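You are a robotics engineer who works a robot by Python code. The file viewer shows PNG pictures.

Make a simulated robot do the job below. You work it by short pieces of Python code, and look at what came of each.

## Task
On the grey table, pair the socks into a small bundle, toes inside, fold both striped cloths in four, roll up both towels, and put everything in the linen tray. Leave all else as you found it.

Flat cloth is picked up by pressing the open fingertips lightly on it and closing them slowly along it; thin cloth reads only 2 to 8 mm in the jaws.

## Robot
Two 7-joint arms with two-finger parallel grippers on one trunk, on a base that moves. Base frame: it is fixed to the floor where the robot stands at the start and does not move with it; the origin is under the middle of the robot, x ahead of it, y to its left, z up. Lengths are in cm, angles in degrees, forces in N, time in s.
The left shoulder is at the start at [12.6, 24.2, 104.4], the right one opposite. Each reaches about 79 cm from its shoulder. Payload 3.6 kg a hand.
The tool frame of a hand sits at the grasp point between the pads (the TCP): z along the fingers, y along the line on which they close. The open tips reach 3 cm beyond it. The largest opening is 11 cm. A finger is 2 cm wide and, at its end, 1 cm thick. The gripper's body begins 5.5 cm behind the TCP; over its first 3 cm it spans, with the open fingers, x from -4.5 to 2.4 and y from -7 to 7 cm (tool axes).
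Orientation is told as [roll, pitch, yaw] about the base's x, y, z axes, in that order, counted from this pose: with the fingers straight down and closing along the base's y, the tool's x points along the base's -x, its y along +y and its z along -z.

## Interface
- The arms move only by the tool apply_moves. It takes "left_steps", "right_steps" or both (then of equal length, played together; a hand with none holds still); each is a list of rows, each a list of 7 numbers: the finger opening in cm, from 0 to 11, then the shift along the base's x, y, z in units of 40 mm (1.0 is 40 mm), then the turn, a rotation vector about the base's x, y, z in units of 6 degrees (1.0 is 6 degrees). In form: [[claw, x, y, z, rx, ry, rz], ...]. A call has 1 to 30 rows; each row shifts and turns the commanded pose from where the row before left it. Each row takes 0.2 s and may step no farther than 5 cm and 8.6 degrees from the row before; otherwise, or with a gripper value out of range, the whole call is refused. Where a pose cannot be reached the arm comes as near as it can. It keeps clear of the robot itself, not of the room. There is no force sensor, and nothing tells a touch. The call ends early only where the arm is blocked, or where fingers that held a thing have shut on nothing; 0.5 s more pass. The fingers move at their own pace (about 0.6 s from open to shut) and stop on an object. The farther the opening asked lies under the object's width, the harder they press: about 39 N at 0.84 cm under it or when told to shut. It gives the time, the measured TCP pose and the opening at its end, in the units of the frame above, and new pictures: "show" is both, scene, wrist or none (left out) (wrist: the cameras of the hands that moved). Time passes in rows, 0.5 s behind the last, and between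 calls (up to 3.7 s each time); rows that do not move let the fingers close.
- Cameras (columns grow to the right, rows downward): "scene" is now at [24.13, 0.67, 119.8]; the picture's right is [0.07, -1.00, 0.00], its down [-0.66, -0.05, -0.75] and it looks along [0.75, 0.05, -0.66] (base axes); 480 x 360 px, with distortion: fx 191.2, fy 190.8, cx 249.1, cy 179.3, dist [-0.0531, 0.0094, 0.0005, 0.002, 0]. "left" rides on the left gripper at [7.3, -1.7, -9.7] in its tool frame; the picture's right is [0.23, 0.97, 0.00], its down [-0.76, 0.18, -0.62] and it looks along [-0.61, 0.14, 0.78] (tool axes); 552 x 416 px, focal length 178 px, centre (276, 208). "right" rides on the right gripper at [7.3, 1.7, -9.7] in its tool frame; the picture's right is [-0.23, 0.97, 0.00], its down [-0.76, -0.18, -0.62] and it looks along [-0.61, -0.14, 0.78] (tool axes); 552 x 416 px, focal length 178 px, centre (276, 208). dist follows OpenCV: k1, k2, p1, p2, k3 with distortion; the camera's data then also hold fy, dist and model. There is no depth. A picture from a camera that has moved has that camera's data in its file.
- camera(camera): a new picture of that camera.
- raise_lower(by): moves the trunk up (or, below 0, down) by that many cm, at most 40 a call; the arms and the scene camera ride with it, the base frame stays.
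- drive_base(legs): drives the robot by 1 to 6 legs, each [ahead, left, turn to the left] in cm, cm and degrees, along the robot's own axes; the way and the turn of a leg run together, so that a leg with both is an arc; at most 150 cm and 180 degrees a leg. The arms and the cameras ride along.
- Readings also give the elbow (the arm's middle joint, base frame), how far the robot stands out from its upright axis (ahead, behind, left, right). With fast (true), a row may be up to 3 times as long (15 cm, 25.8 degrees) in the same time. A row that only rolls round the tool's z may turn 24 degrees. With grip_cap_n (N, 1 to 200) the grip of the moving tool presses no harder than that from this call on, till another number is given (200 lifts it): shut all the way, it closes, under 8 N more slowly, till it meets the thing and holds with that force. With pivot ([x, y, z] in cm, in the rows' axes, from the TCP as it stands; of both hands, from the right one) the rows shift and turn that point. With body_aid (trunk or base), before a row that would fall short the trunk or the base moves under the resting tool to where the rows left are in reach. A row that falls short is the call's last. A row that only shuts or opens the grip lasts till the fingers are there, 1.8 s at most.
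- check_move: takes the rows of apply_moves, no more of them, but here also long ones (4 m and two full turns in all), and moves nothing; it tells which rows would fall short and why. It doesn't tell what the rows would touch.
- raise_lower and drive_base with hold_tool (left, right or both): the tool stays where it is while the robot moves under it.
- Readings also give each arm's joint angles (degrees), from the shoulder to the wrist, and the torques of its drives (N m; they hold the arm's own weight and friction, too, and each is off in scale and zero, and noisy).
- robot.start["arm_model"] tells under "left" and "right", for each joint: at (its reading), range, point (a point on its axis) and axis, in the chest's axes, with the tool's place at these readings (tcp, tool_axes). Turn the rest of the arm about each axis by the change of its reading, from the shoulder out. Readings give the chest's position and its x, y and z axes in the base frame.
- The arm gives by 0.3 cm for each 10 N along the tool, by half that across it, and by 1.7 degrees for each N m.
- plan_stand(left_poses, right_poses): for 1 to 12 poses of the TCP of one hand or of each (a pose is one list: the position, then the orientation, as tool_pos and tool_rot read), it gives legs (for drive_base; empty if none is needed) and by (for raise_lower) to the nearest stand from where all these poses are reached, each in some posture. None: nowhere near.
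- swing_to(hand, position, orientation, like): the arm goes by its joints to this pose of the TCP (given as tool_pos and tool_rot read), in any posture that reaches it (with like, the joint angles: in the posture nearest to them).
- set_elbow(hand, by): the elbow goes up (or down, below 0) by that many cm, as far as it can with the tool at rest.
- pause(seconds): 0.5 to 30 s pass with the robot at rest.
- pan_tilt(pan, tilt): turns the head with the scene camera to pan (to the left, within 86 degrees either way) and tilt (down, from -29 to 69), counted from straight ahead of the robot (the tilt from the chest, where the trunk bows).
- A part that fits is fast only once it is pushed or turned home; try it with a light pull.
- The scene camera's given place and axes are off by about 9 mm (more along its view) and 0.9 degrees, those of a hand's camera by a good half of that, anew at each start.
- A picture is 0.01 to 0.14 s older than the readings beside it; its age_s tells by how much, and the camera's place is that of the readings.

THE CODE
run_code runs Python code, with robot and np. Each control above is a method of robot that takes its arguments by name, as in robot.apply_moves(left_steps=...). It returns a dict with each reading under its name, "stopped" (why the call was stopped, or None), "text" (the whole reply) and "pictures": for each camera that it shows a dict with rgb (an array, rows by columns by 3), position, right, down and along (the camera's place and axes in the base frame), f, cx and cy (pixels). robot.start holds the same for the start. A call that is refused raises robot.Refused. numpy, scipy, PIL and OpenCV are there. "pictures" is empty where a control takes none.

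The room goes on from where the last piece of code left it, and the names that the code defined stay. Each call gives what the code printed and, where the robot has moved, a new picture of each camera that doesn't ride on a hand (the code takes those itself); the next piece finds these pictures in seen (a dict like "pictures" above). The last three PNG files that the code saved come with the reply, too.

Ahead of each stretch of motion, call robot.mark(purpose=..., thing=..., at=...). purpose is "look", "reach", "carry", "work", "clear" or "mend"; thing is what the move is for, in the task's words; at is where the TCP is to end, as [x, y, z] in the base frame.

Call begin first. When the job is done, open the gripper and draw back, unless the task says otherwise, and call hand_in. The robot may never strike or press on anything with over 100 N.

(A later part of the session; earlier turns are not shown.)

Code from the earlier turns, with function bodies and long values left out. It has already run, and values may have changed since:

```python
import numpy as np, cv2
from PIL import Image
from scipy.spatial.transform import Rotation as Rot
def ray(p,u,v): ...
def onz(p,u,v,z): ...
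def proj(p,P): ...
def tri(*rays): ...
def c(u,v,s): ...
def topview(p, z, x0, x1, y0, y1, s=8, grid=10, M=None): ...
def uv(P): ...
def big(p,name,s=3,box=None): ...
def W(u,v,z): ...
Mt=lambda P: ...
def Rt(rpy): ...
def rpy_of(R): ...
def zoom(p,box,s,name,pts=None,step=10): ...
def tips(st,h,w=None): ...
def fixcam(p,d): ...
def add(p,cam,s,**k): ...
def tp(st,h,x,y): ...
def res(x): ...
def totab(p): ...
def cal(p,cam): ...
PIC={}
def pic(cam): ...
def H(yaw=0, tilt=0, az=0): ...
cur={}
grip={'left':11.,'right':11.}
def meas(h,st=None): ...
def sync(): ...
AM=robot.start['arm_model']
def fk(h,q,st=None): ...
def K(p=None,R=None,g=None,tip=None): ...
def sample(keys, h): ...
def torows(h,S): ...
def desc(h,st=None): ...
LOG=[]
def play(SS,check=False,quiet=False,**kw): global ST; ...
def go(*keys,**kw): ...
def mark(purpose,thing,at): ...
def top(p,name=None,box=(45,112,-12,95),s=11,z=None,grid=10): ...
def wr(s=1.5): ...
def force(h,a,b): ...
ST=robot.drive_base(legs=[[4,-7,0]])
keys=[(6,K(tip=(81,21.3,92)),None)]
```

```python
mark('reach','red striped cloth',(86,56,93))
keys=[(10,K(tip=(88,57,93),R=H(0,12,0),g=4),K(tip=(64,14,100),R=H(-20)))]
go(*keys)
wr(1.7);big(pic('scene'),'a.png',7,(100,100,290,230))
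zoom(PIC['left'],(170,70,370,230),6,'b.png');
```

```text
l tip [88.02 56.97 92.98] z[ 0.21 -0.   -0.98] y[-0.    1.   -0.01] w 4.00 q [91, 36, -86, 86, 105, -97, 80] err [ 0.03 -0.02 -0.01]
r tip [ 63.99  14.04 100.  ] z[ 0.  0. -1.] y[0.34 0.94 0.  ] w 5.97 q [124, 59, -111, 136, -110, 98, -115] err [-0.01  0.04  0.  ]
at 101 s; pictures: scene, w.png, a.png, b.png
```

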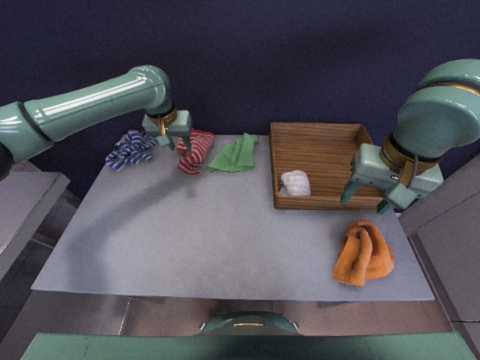

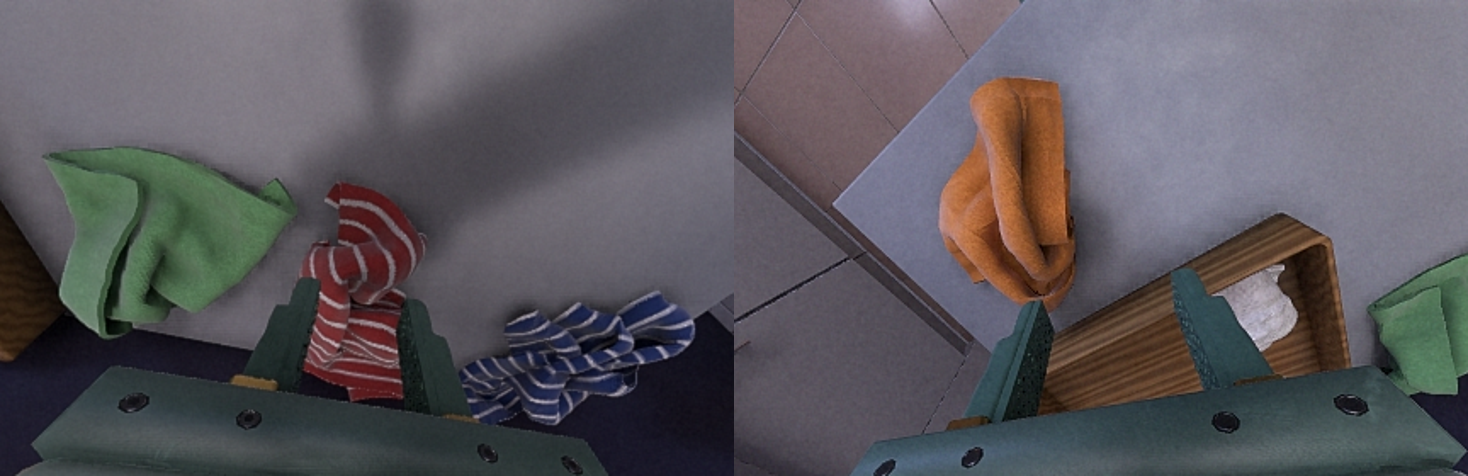

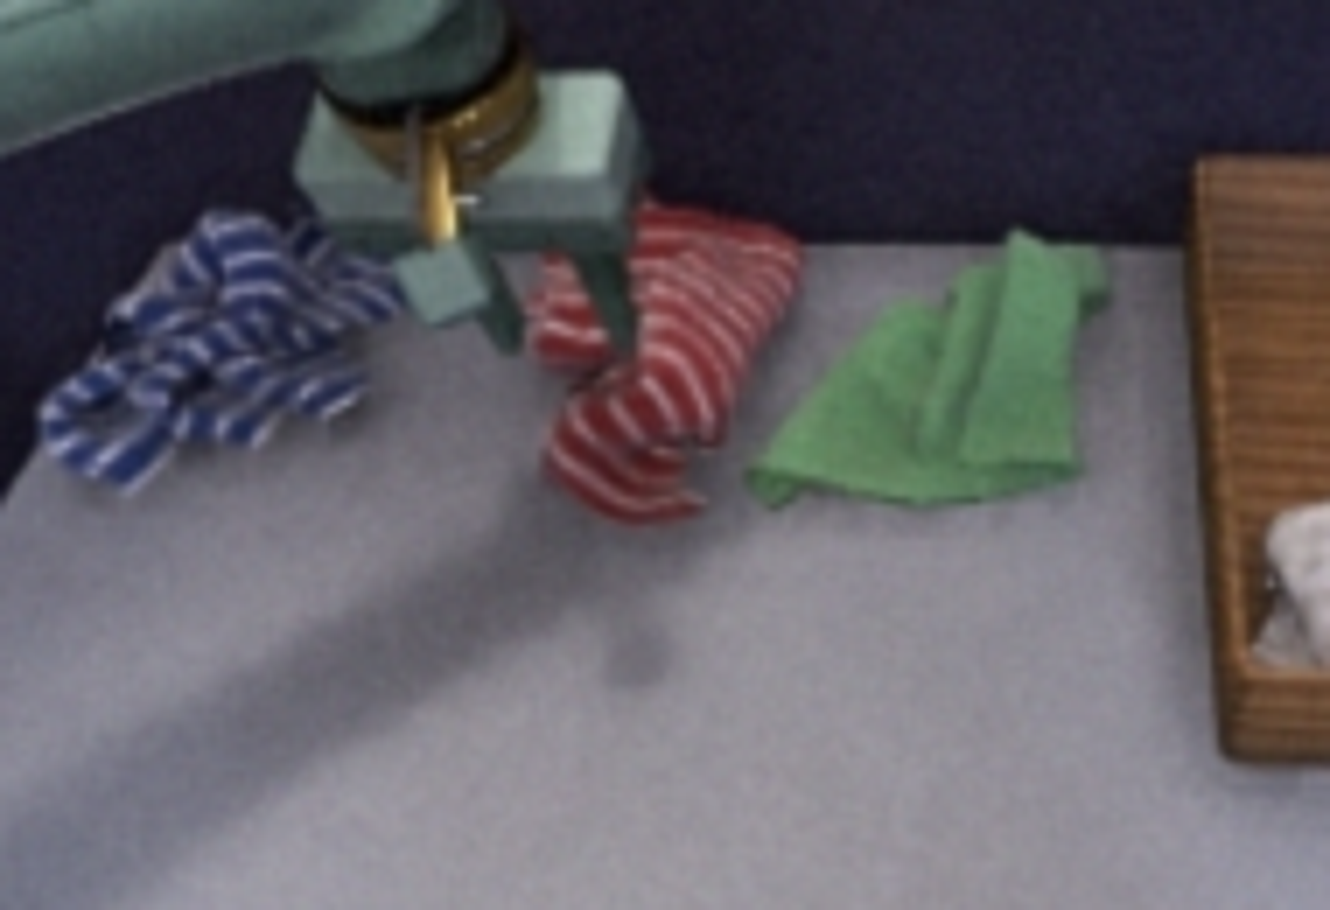

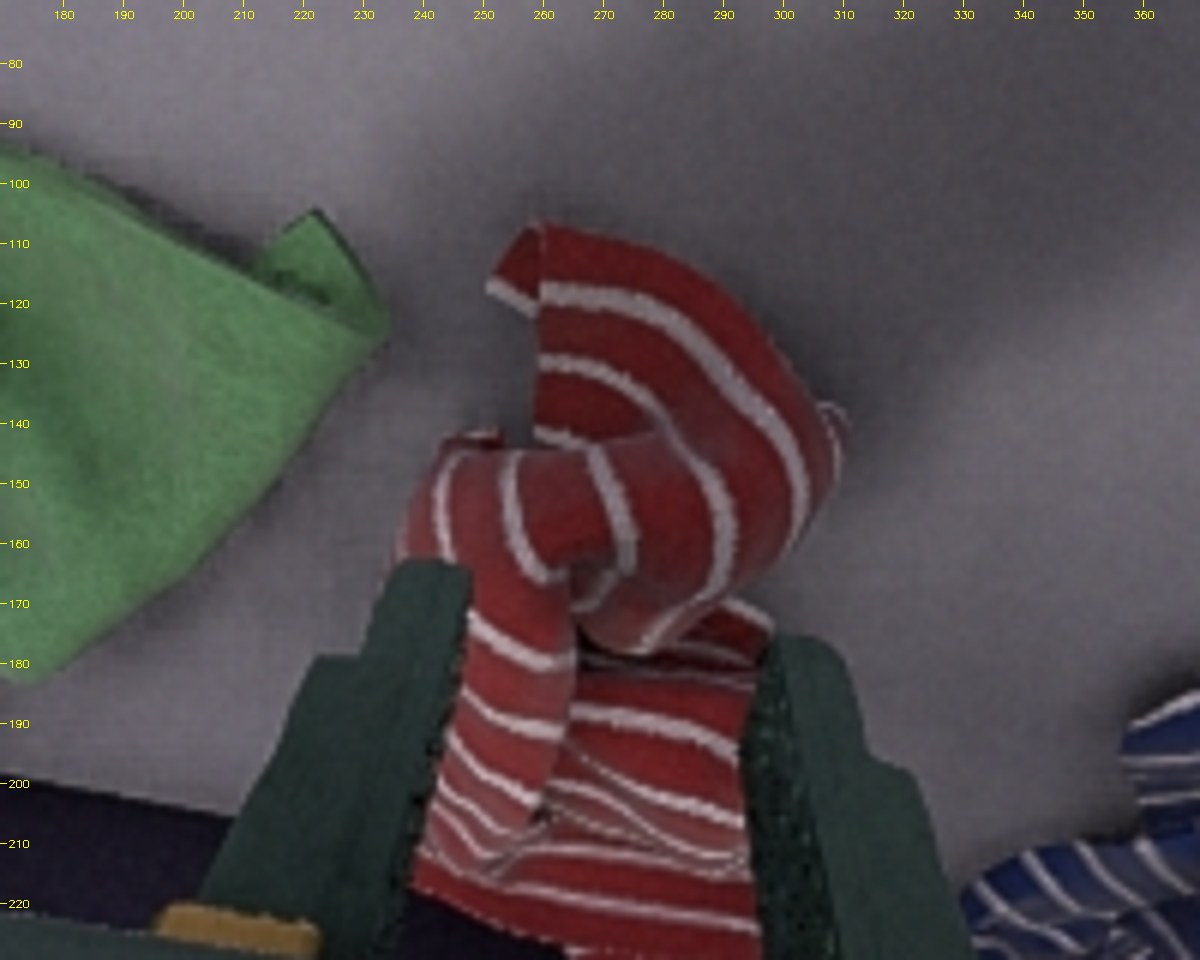

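```python
def T2(*a): 
    X,e=tri(*[ray(PIC[k],u,v) for k,u,v in a]);return X.round(1),e
def zc(box,s,x,y): return (box[0]+(x+.5)/s-.5,box[1]+(y+.5)/s-.5)
print(T2(('left',251,117),('scene',*zc((100,100),7,707,500))),T2(('left',260,107),('scene',*zc((100,100),7,690,518))))
for z in(80.3,81,82): print(onz(PIC['left'],251,117,z).round(1),onz(PIC['left'],260,107,z).round(1))
top(PIC['left'],'a.png',(82,108,46,72),28,grid=2,z=80.8)
from scipy.optimize import least_squares
def ik(h,tip,R,q0=None,st=None):
    st=st or ST;q0=np.array(st[h+'_joint angles'] if q0 is None else q0,float);rg=np.array(AM[h]['range'])
    p=np.array(tip)-3*R[:,2]
    def f(q):
        a=fk(h,q,st);return np.concatenate([a[0]-p,Rot.from_matrix(a[1]@R.T).as_rotvec(degrees=True)*.3,(q-q0)*.002])
    s=least_squares(f,np.clip(q0,rg[:,0]+2.01,rg[:,1]-2.01),bounds=(rg[:,0]+2,rg[:,1]-2))
    return s.x.round(0),round(float(np.linalg.norm(s.fun[:6])),2)
qa=[95,30,-105,100,-120,90,-90];qb=[95,30,-105,100,60,-90,90]
for tip in [(60,38,81),(85,38,81),(65,38,115)]:
    for yaw in(90,-90):
        for t in(-40,0,40):
            print(tip,yaw,t,ik('right',tip,H(yaw,t,0),qa),ik('right',tip,H(yaw,t,0),qb))
```

```text
(array([89.1, 53.7, 80.3]), [0.09, 0.09]) (array([87.8, 54.6, 80.2]), [0.1, 0.1])
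[89.1 53.7 80.3] [87.7 54.6 80.3]
[88.8 53.7 81. ] [87.4 54.7 81. ]
[88.4 53.8 82. ] [87.  54.7 82. ]
(60, 38, 81) 90 -40 (array([ 107.,    1., -134.,  110.,  -90.,   39., -170.]), 9.43) (array([  67.,    7.,  -87.,   78.,  138., -117.,   22.]), 0.0)
(60, 38, 81) 90 0 (array([ 106.,   -4., -128.,  112., -114.,   60., -170.]), 0.0) (array([  84.,    9., -107.,  112.,   97.,  -93.,   47.]), 0.0)
(60, 38, 81) 90 40 (array([ 101.,  -21., -135.,  121., -162.,  101., -144.]), 1.34) (array([  86.,  -11., -129.,  121.,   79., -125.,  100.]), 0.0)
(60, 38, 81) -90 -40 (array([  76.,    6., -100.,   78., -104.,  104.,  -53.]), 0.0) (array([  95.,   -2., -128.,   78.,  161.,  -80.,  170.]), 0.0)
(60, 38, 81) -90 0 (array([  75.,   11.,  -99.,  112., -150.,  105.,  -18.]), 0.0) (array([ 126.,  -21., -145.,  107.,  145.,  -27.,  170.]), 3.41)
(60, 38, 81) -90 40 (array([ 101.,  -21., -135.,  121., -162.,  101.,   36.]), 1.34) (array([  -6.,   -2.,  -60.,  121.,  -12., -107.,  170.]), 0.0)
(85, 38, 81) 90 -40 (array([ 109.,   -3., -145.,   84.,  -91.,   25., -170.]), 18.07) (array([  79.,  -16.,  -65.,   11.,  112., -116.,  -23.]), 7.32)
(85, 38, 81) 90 0 (array([ 111.,   -7., -145.,   83., -106.,   33., -170.]), 7.47) (array([ 77.,  -4., -83.,  47.,  99., -99.,  -8.]), 0.0)
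(85, 38, 81) 90 40 (array([ 105.,  -10., -141.,   86., -146.,   60., -159.]), 0.0) (array([  89.,    3., -118.,   86.,   59.,  -79.,   40.]), 0.0)
(85, 38, 81) -90 -40 (array([  82.,  -15.,  -98.,   11., -109.,  111.,  -98.]), 7.31) (array([  79.,  -16.,  -73.,   11.,  119., -115.,  157.]), 7.31)
(85, 38, 81) -90 0 (array([  84.,   -4., -100.,   48., -121.,   89.,  -63.]), 0.0) (array([ 83.,  -4., -97.,  48., 110., -90., 170.]), 0.0)
(85, 38, 81) -90 40 (array([  92.,    2., -122.,   86., -162.,   76.,   -0.]), 0.0) (array([ 37.,  -3., -49.,  86.,  19., -97., 170.]), 0.0)
(65, 38, 115) 90 -40 (array([  97.,   17.,  -64.,  106.,  -90.,  108., -170.]), 13.16) (array([ 100.,   13.,  -68.,   93.,  162., -122.,   46.]), 6.71)
(65, 38, 115) 90 0 (array([ 144.,   15., -100.,  122.,  -90.,   75., -170.]), 8.59) (array([ 122.,   11.,  -81.,  101.,  157., -121.,   46.]), 0.0)
(65, 38, 115) 90 40 (array([ 168.,    2., -109.,  128.,  -96.,   69., -170.]), 0.69) (array([ 139.,    7.,  -89.,  126.,  127., -110.,   65.]), 0.0)
(65, 38, 115) -90 -40 (array([115.,   6., -90.,  73., -88., 139., -65.]), 0.0) (array([ 130.,   20., -107.,  102.,  162.,  -80.,  170.]), 11.31)
(65, 38, 115) -90 0 (array([ 123.,   11.,  -82.,  101., -104.,  120.,  -37.]), 0.0) (array([ 161.,    8., -122.,  111.,  162.,  -64.,  170.]), 4.25)
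(65, 38, 115) -90 40 (array([ 128.,    6.,  -81.,  126., -140.,  129.,  -17.]), 0.0) (array([ 168.,    6., -123.,  116.,  149.,  -52.,  170.]), 7.97)
at 101 s; pictures: a.png
```

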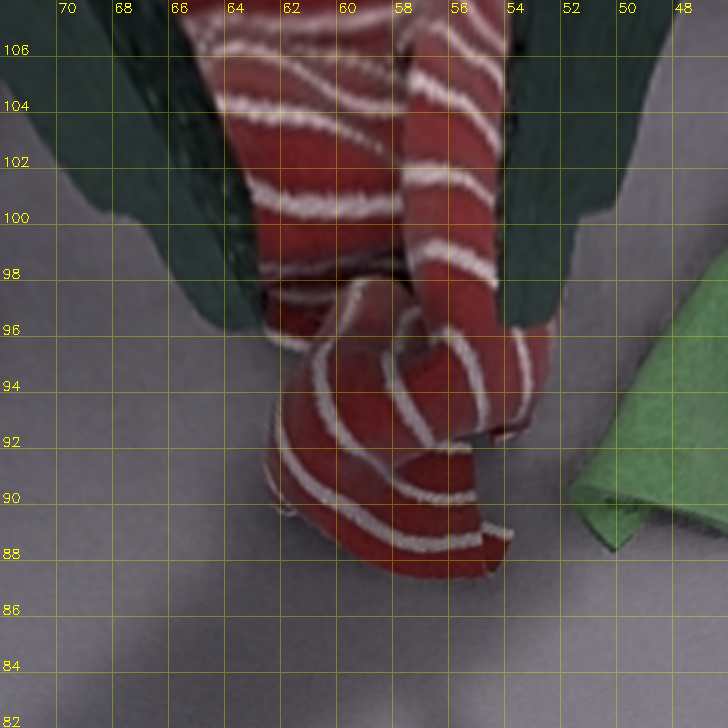

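```python
mark('reach','red striped cloth',(88.5,55.8,83.4))
keys=[(9,K(tip=(88.4,55.9,85),R=H(-75,7,0),g=3.8),None),(4,K(tip=(88.7,55.8,80.4),R=H(-88,5,0)),None)]
go(*keys)
wr(1.7);Image.open('w.png').save('w0.png')
go((6,K(tip=(88.9,55.8,80.25),g=0),None),(1,K(),None))
wr(1.7)
```

```text
l tip [88.67 55.76 80.65] z[ 0.09 -0.   -1.  ] y[1.   0.04 0.09] w 3.71 q [76, 26, -81, 66, 96, -92, -20] err [-0.03 -0.03  0.25]
l tip [88.91 55.78 80.61] z[ 0.09 -0.   -1.  ] y[1.   0.04 0.09] w 0.75 q [76, 26, -81, 66, 96, -92, -21] err [-0.   -0.01  0.36]
at 112 s; pictures: scene, w0.png, w.png
```

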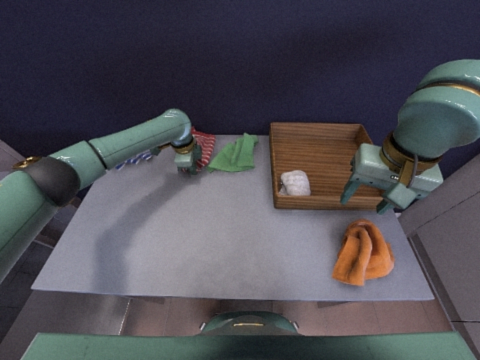

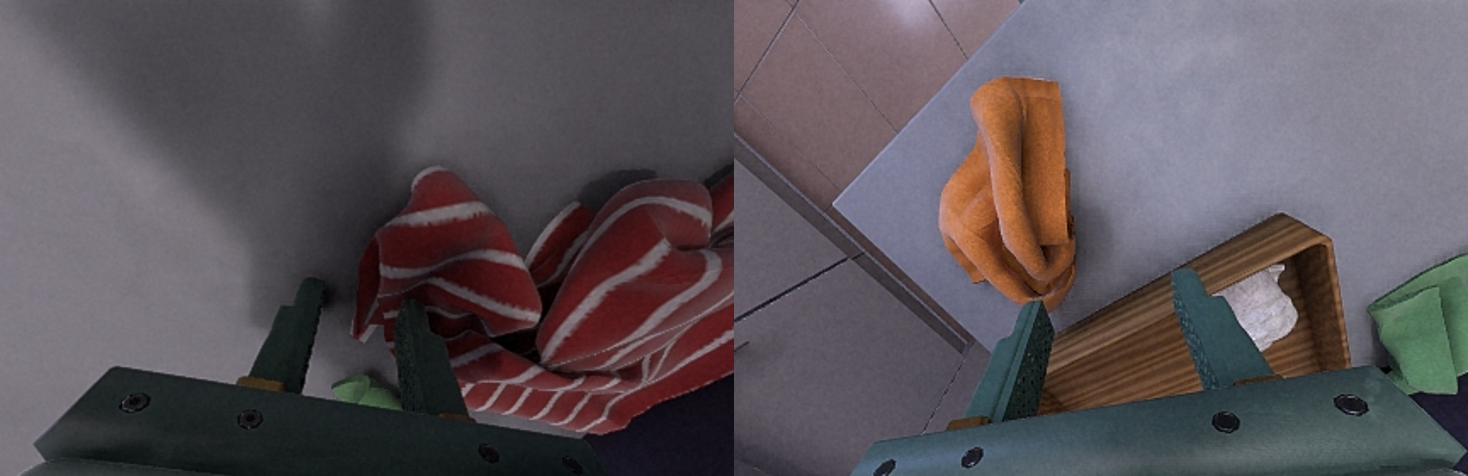

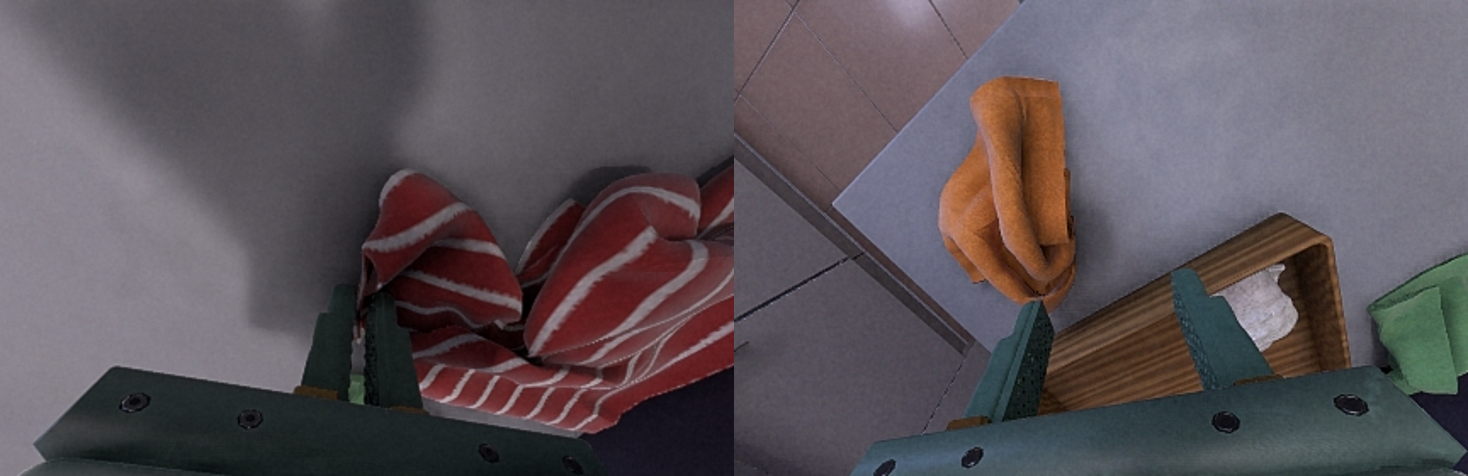

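```python
mark('work','red striped cloth',(72,56,124))
keys=[(4,K(tip=(86.5,56,89)),None),(9,K(tip=(73,56,121),R=H(-88,28,-60)),None)]
go(*keys,check=True);go(*keys)
wr(1.7);big(pic('scene'),'a.png',4,(0,0,330,300))
```

```text
rows 13 max step 4.6 cm 2.9 deg every row is in reach
l tip [ 73.    56.   120.99] z[ 0.23 -0.41 -0.88] y[0.97 0.09 0.21] w 0.23 q [115, 57, -68, 111, 150, -111, 10] err [ 0.01  0.   -0.01]
at 116 s; pictures: scene, w.png, a.png
```

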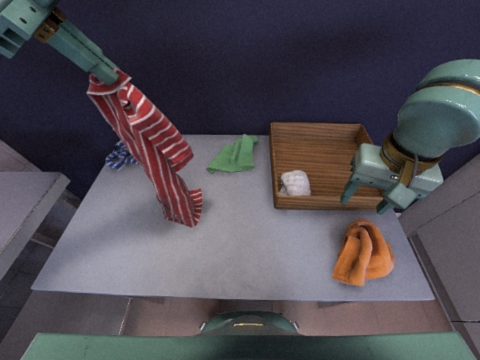

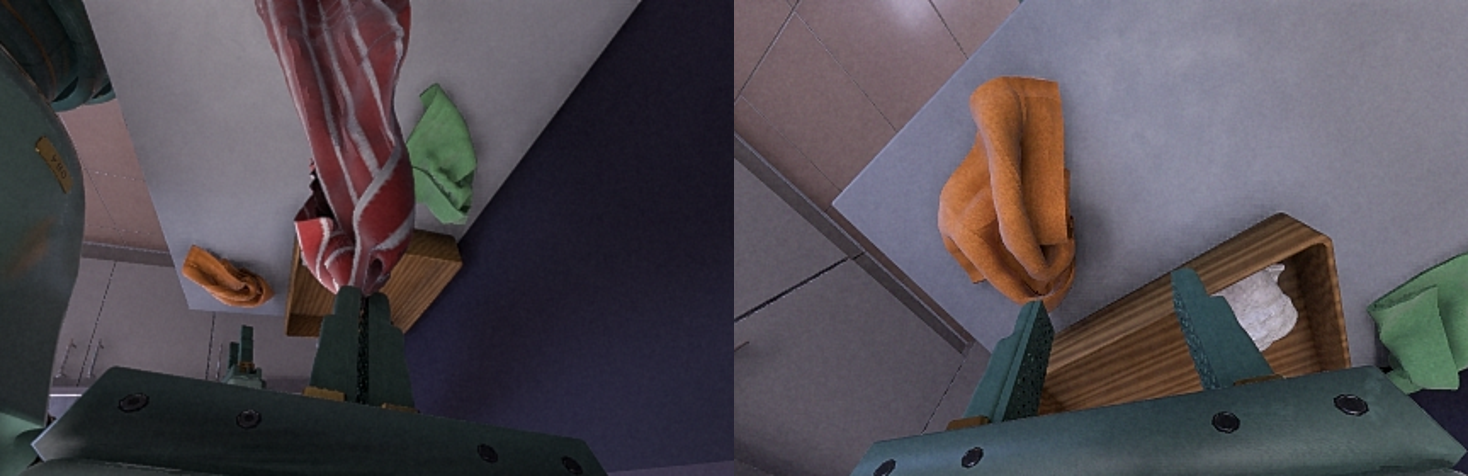

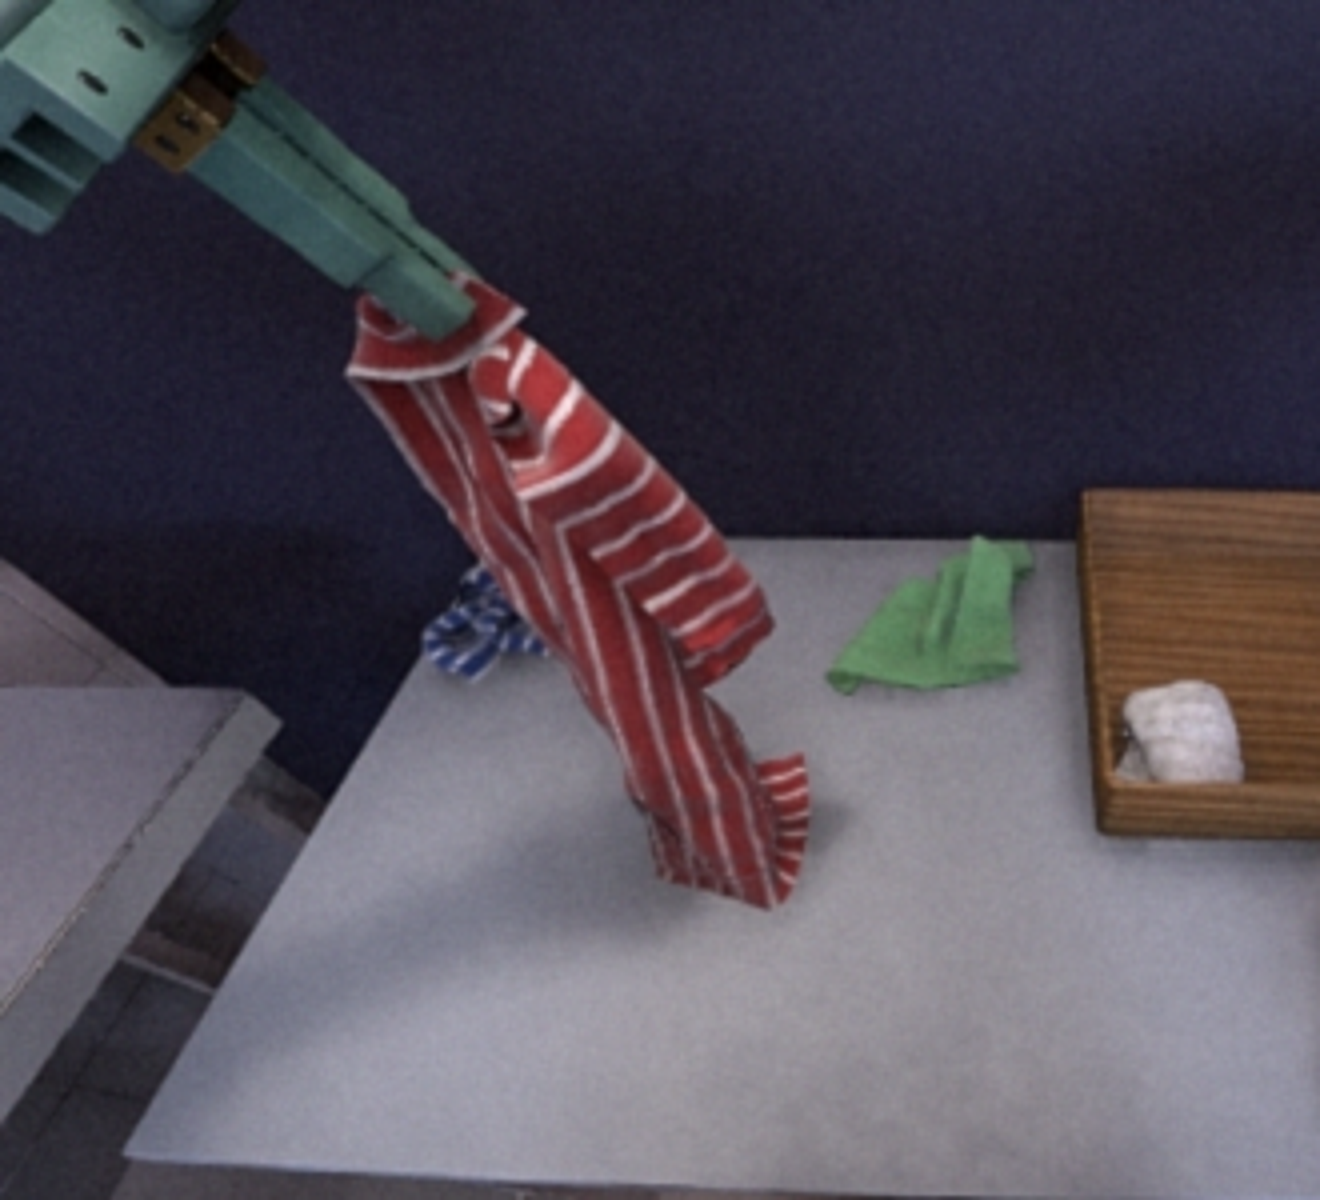

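```python
mark('reach','red striped cloth',(72,44,102))
keys=[(13,None,K(tip=(72,41,101),R=H(-90,55,90),g=5))]
go(*keys,check=True);go(*keys)
wr(1.7);zoom(pic('scene'),(70,60,260,240),6,'a.png');big(PIC['right'],'b.png',3,(100,0,452,250))
```

```text
rows 13 max step 2.5 cm 6.7 deg every row is in reach
r tip [ 72.09  40.95 101.07] z[ 0.    0.82 -0.58] y[1. 0. 0.] w 5.08 q [89, 38, -88, 114, -91, 43, -34] err [ 0.09 -0.04  0.08]
at 119 s; pictures: scene, w.png, a.png, b.png
```

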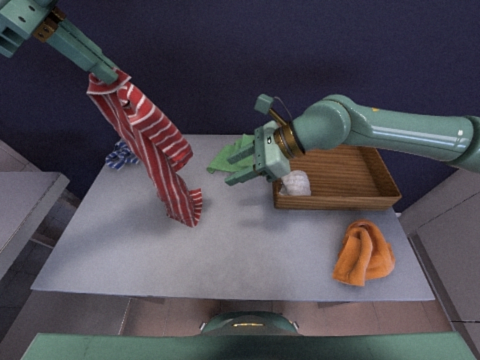

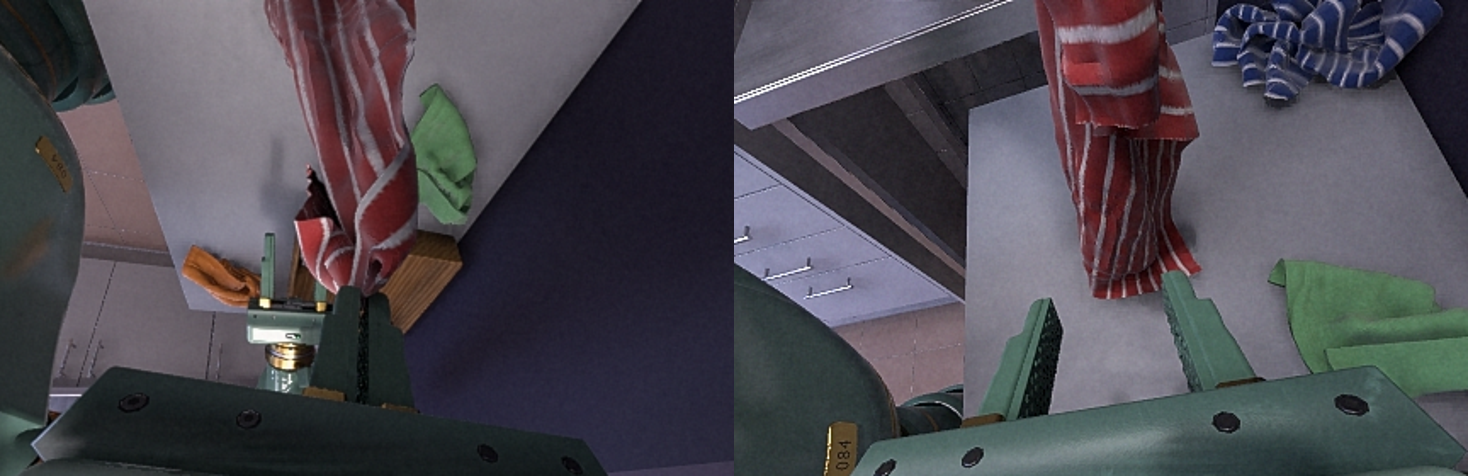

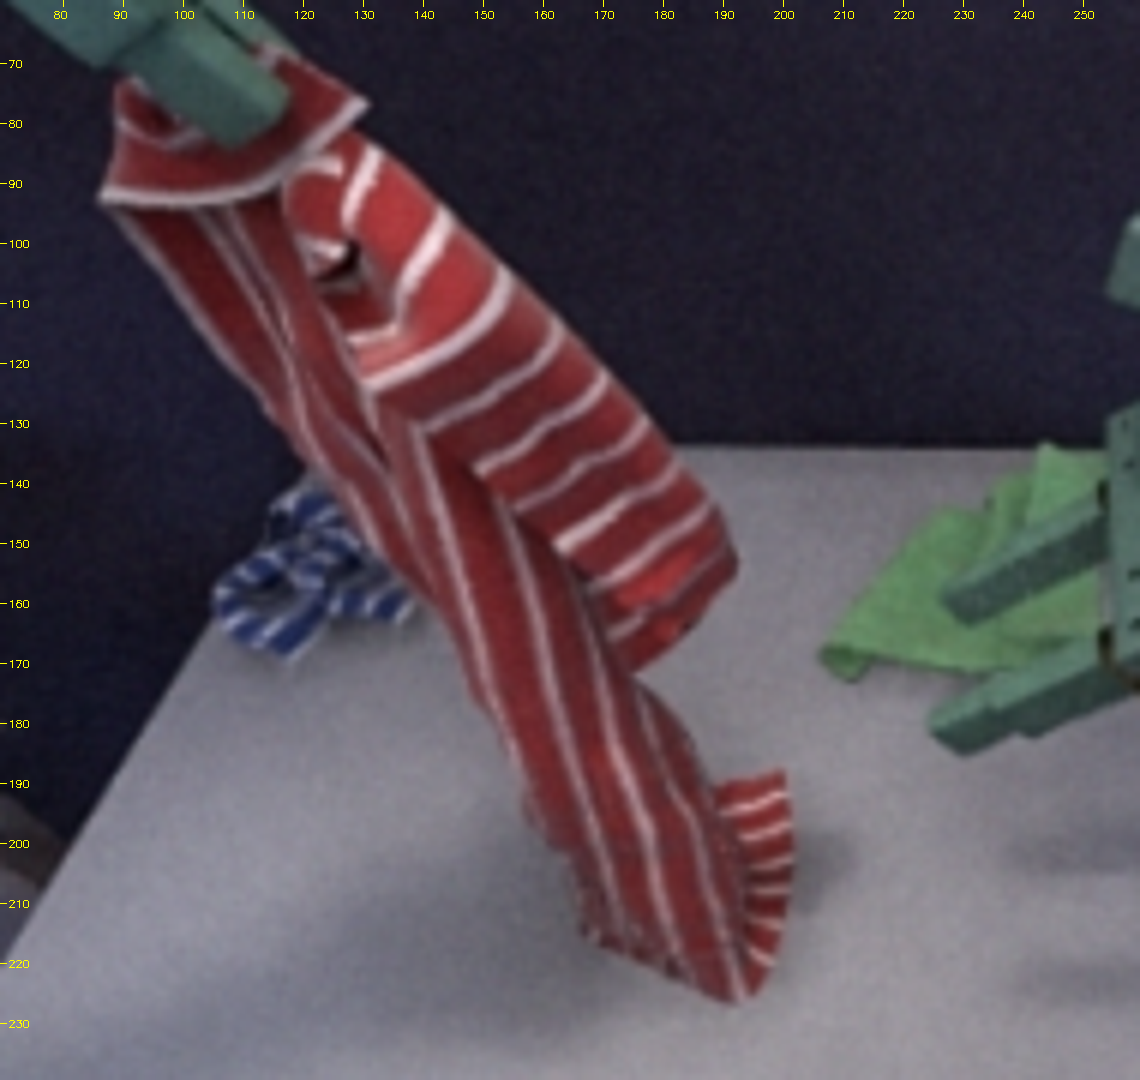

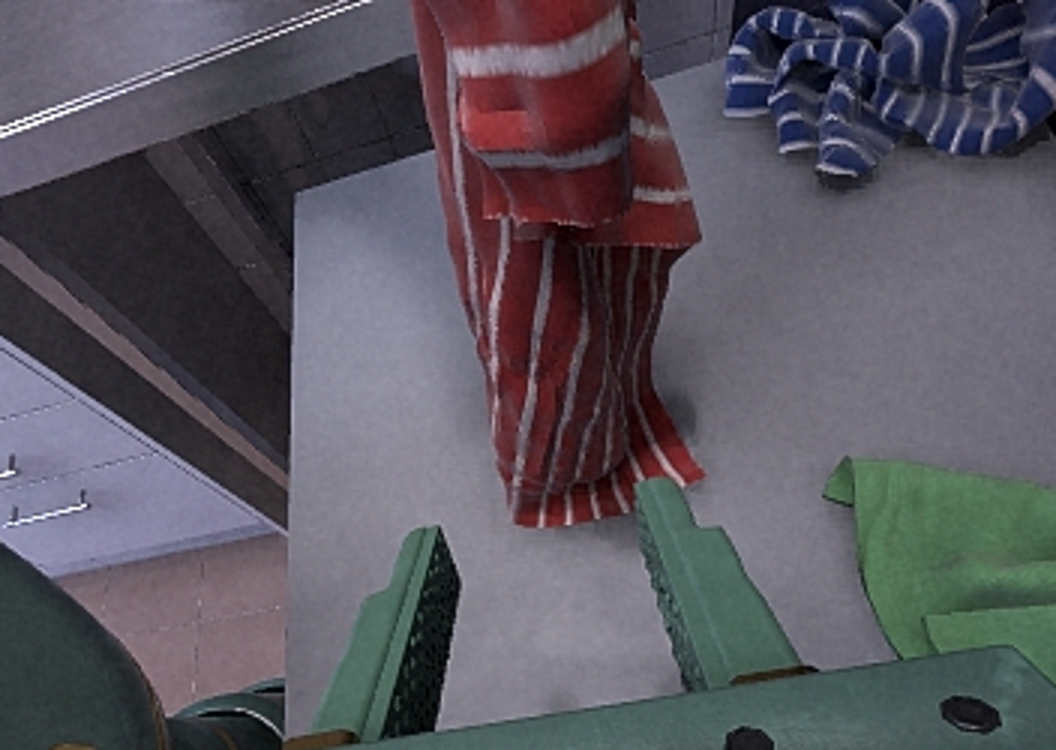

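```python
for a in[(261.3,71.3),(308,71.3),(296,75),(333,79.7),(272,79)]:
    print(a,[T2(('right',*a),('scene',*b)) for b in[(175,171),(183,165),(192,154)]])
print('bottom',T2(('right',335,158),('scene',200.5,188)),T2(('right',271.5,175),('scene',193,227)))
zoom(PIC['right'],(235,0,350,100),10,'a.png');zoom(PIC['left'],(200,0,330,190),6,'b.png');
```

```text
(261.3, 71.3) [(array([ 71.7,  52.7, 101.2]), [0.15, 0.15]), (array([ 72. ,  50.5, 102.8]), [0.09, 0.09]), (array([ 72.5,  47.9, 105.1]), [0.32, 0.32])]
(308, 71.3) [(array([76.4, 55.6, 96.7]), [0.94, 0.94]), (array([76. , 52.7, 99.1]), [0.77, 0.77]), (array([ 75.8,  49.4, 102.3]), [0.18, 0.18])]
(296, 75) [(array([75. , 54.8, 97.7]), [0.55, 0.55]), (array([74.9, 52.1, 99.9]), [0.43, 0.43]), (array([ 74.9,  49. , 102.9]), [0.08, 0.08])]
(333, 79.7) [(array([80.1, 57.8, 92.5]), [1.12, 1.12]), (array([79.2, 54.3, 95.8]), [0.91, 0.91]), (array([78.3, 50.5, 99.9]), [0.24, 0.24])]
(272, 79) [(array([72.6, 53.2, 99.9]), [0.01, 0.01]), (array([ 72.8,  50.9, 101.7]), [0.05, 0.05]), (array([ 73.1,  48.1, 104.3]), [0.44, 0.44])]
bottom (array([81. , 52.5, 81.1]), [0.15, 0.15]) (array([67.8, 52.8, 79.6]), [0.15, 0.15])
at 119 s; pictures: a.png, b.png
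```

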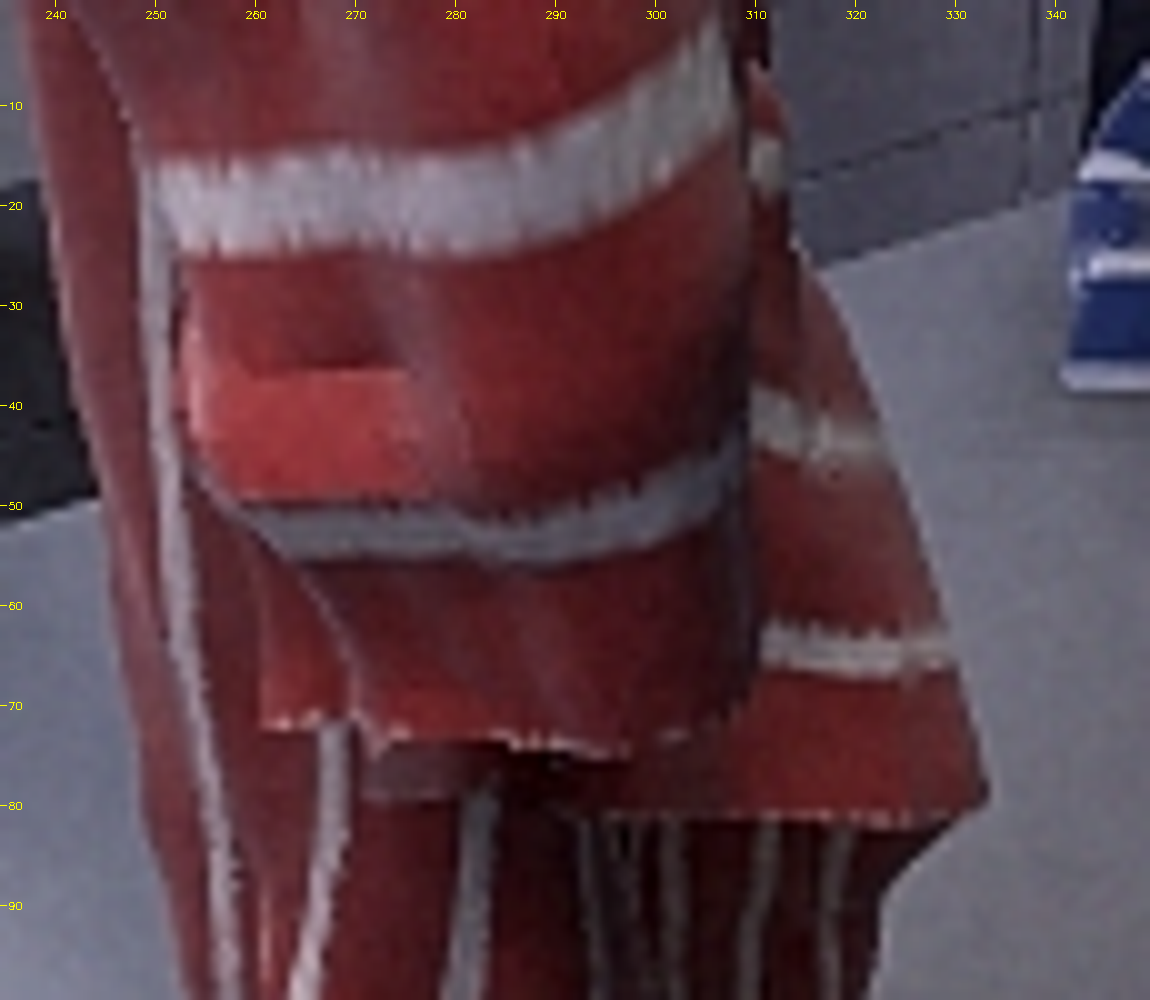

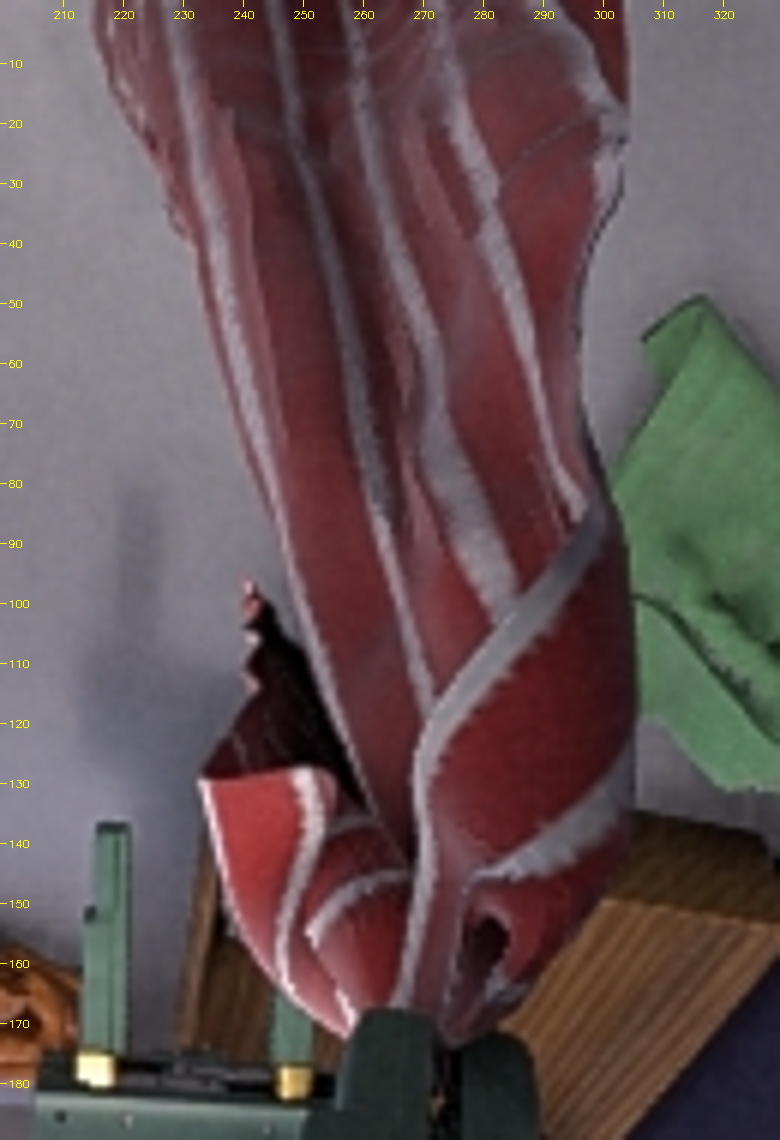

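```python
print(proj(PIC['left'],[71.7,52.7,101.2])[0])
def Rz(a): return Rot.from_euler('z',a,degrees=True).as_matrix()
keys=[(14,K(tip=(76,54,124),R=Rz(85)@cur['left'][1]),K(tip=(70,43,104),R=H(-135,62,45),g=3))]
go(*keys,check=True);go(*keys)
ST=robot.pause(seconds=1)
wr(1.7);zoom(pic('scene'),(100,30,290,230),6,'a.png');big(PIC['right'],'b.png',3,(100,0,452,250))
```

```text
[[241.47863798  74.29653612]]
rows 14 max step 0.5 cm 6.1 deg right hand would fall short: row 11, 12, 13, 14 (row 11: joint 5 at its end (1 is at the shoulder); short by 0.4 cm and 3.0 degrees; another posture of the arm reaches the last pose; with body_aid the robot looks for a place from which the rows are in reach)
l tip [ 75.51  54.35 123.5 ] z[ 0.47  0.05 -0.88] y[0.31 0.93 0.22] w 0.23 q [140, 42, -93, 112, 140, -116, 86] err [-0.63  0.8  -0.51]
r tip [ 70.59  42.4  103.17] z[ 0.45  0.74 -0.51] y[ 0.86 -0.51  0.01] w 3.57 q [81, 34, -84, 135, -164, 64, 35] err [ 1.12 -0.94 -0.72]
at 123 s; pictures: scene, w.png, a.png, b.png
```

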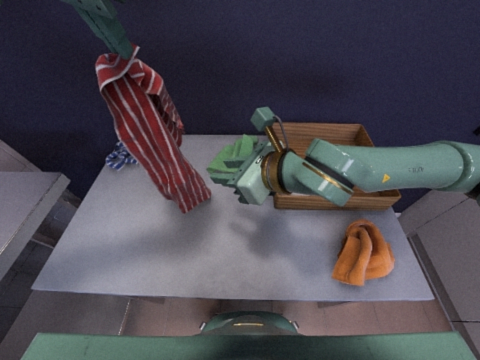

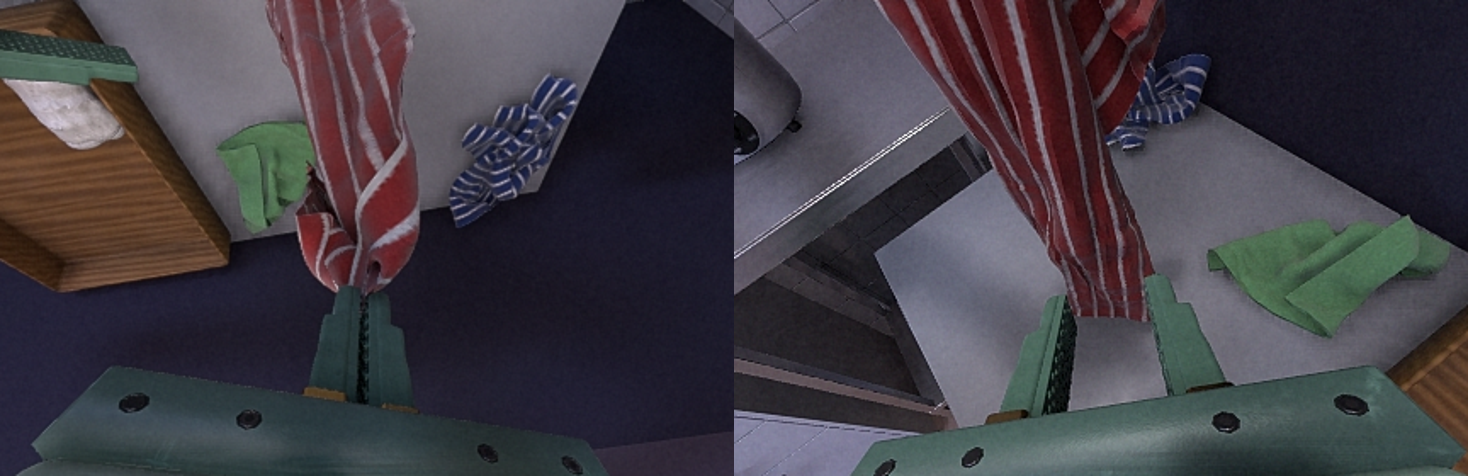

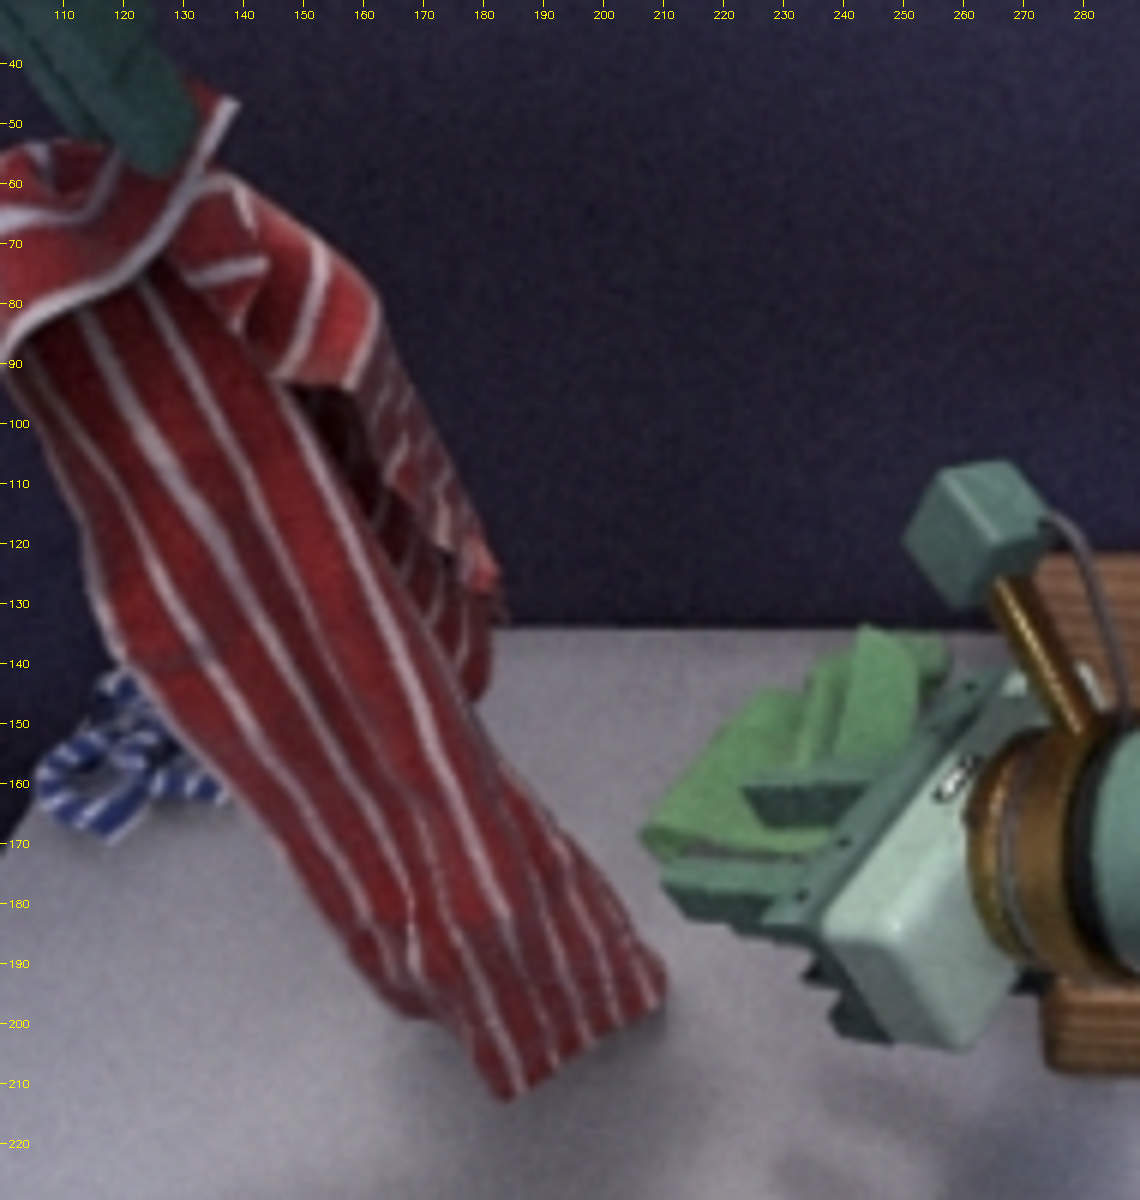

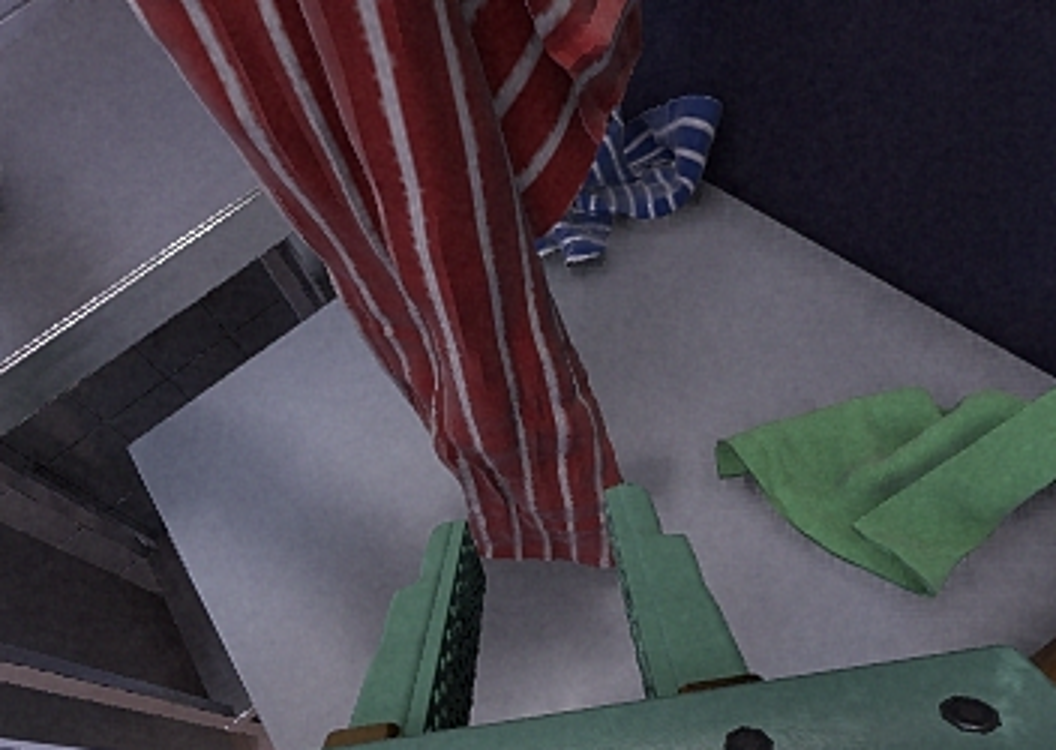

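```python
print(LOG[-1]['stopped'],'|',LOG[-1]['text'][:300]);sync();grip['right']=3.6
_play=play
def play(SS,check=False,force_=False,**kw):
    if check: return _play(SS,check=True)
    if not force_:
        n=len(next(S for S in SS.values() if S is not None)[0])
        k=int(np.ceil(n/30));idx=sorted(set(list(range(k-1,n,k))+[n-1]))[-30:]
        t=robot.check_move(**{h+'_steps':torows(h,[a[idx] for a in S]) for h,S in SS.items() if S is not None})['text']
        if 'every row is in reach' not in t: raise RuntimeError(t)
    r_=_play(SS,**kw)
    for h,S in SS.items():
        if S is not None and np.linalg.norm(meas(h)[0]-cur[h][0])>1.0:
            print('OFF',h,ST['text'][:400]);cur[h]=meas(h)
    return r_
a=zoom(PIC['right'],(250,0,330,90),9,None);b=zoom(PIC['scene'],(140,75,200,165),9,None)
Image.fromarray(np.hstack([a,b])).save('a.png')
print(T2(('right',283,18),('scene',176,126)),T2(('right',303,38),('scene',183.5,133)))
```

```text
None | time: 121.8
left_tool_pos: [87.07, 29.11, 126.14]
left_tool_rot: [13.9, -24.9, -42.1]
left_gripper_width: 0.23
left_joint angles: [140.4, 41.5, -93.0, 111.8, 139.7, -116.0, 86.5]
left_joint torques: [12.53, -2.58, 4.43, -4.46, -0.47, -0.28, 0.04]
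left_elbow: [76.18, 58.9, 135.71]
right_tool_pos: [78
(array([ 79.8,  52.6, 106.9]), [0.04, 0.04]) (array([ 80.9,  51.8, 104.7]), [0.44, 0.44])
at 123 s; pictures: a.png
```

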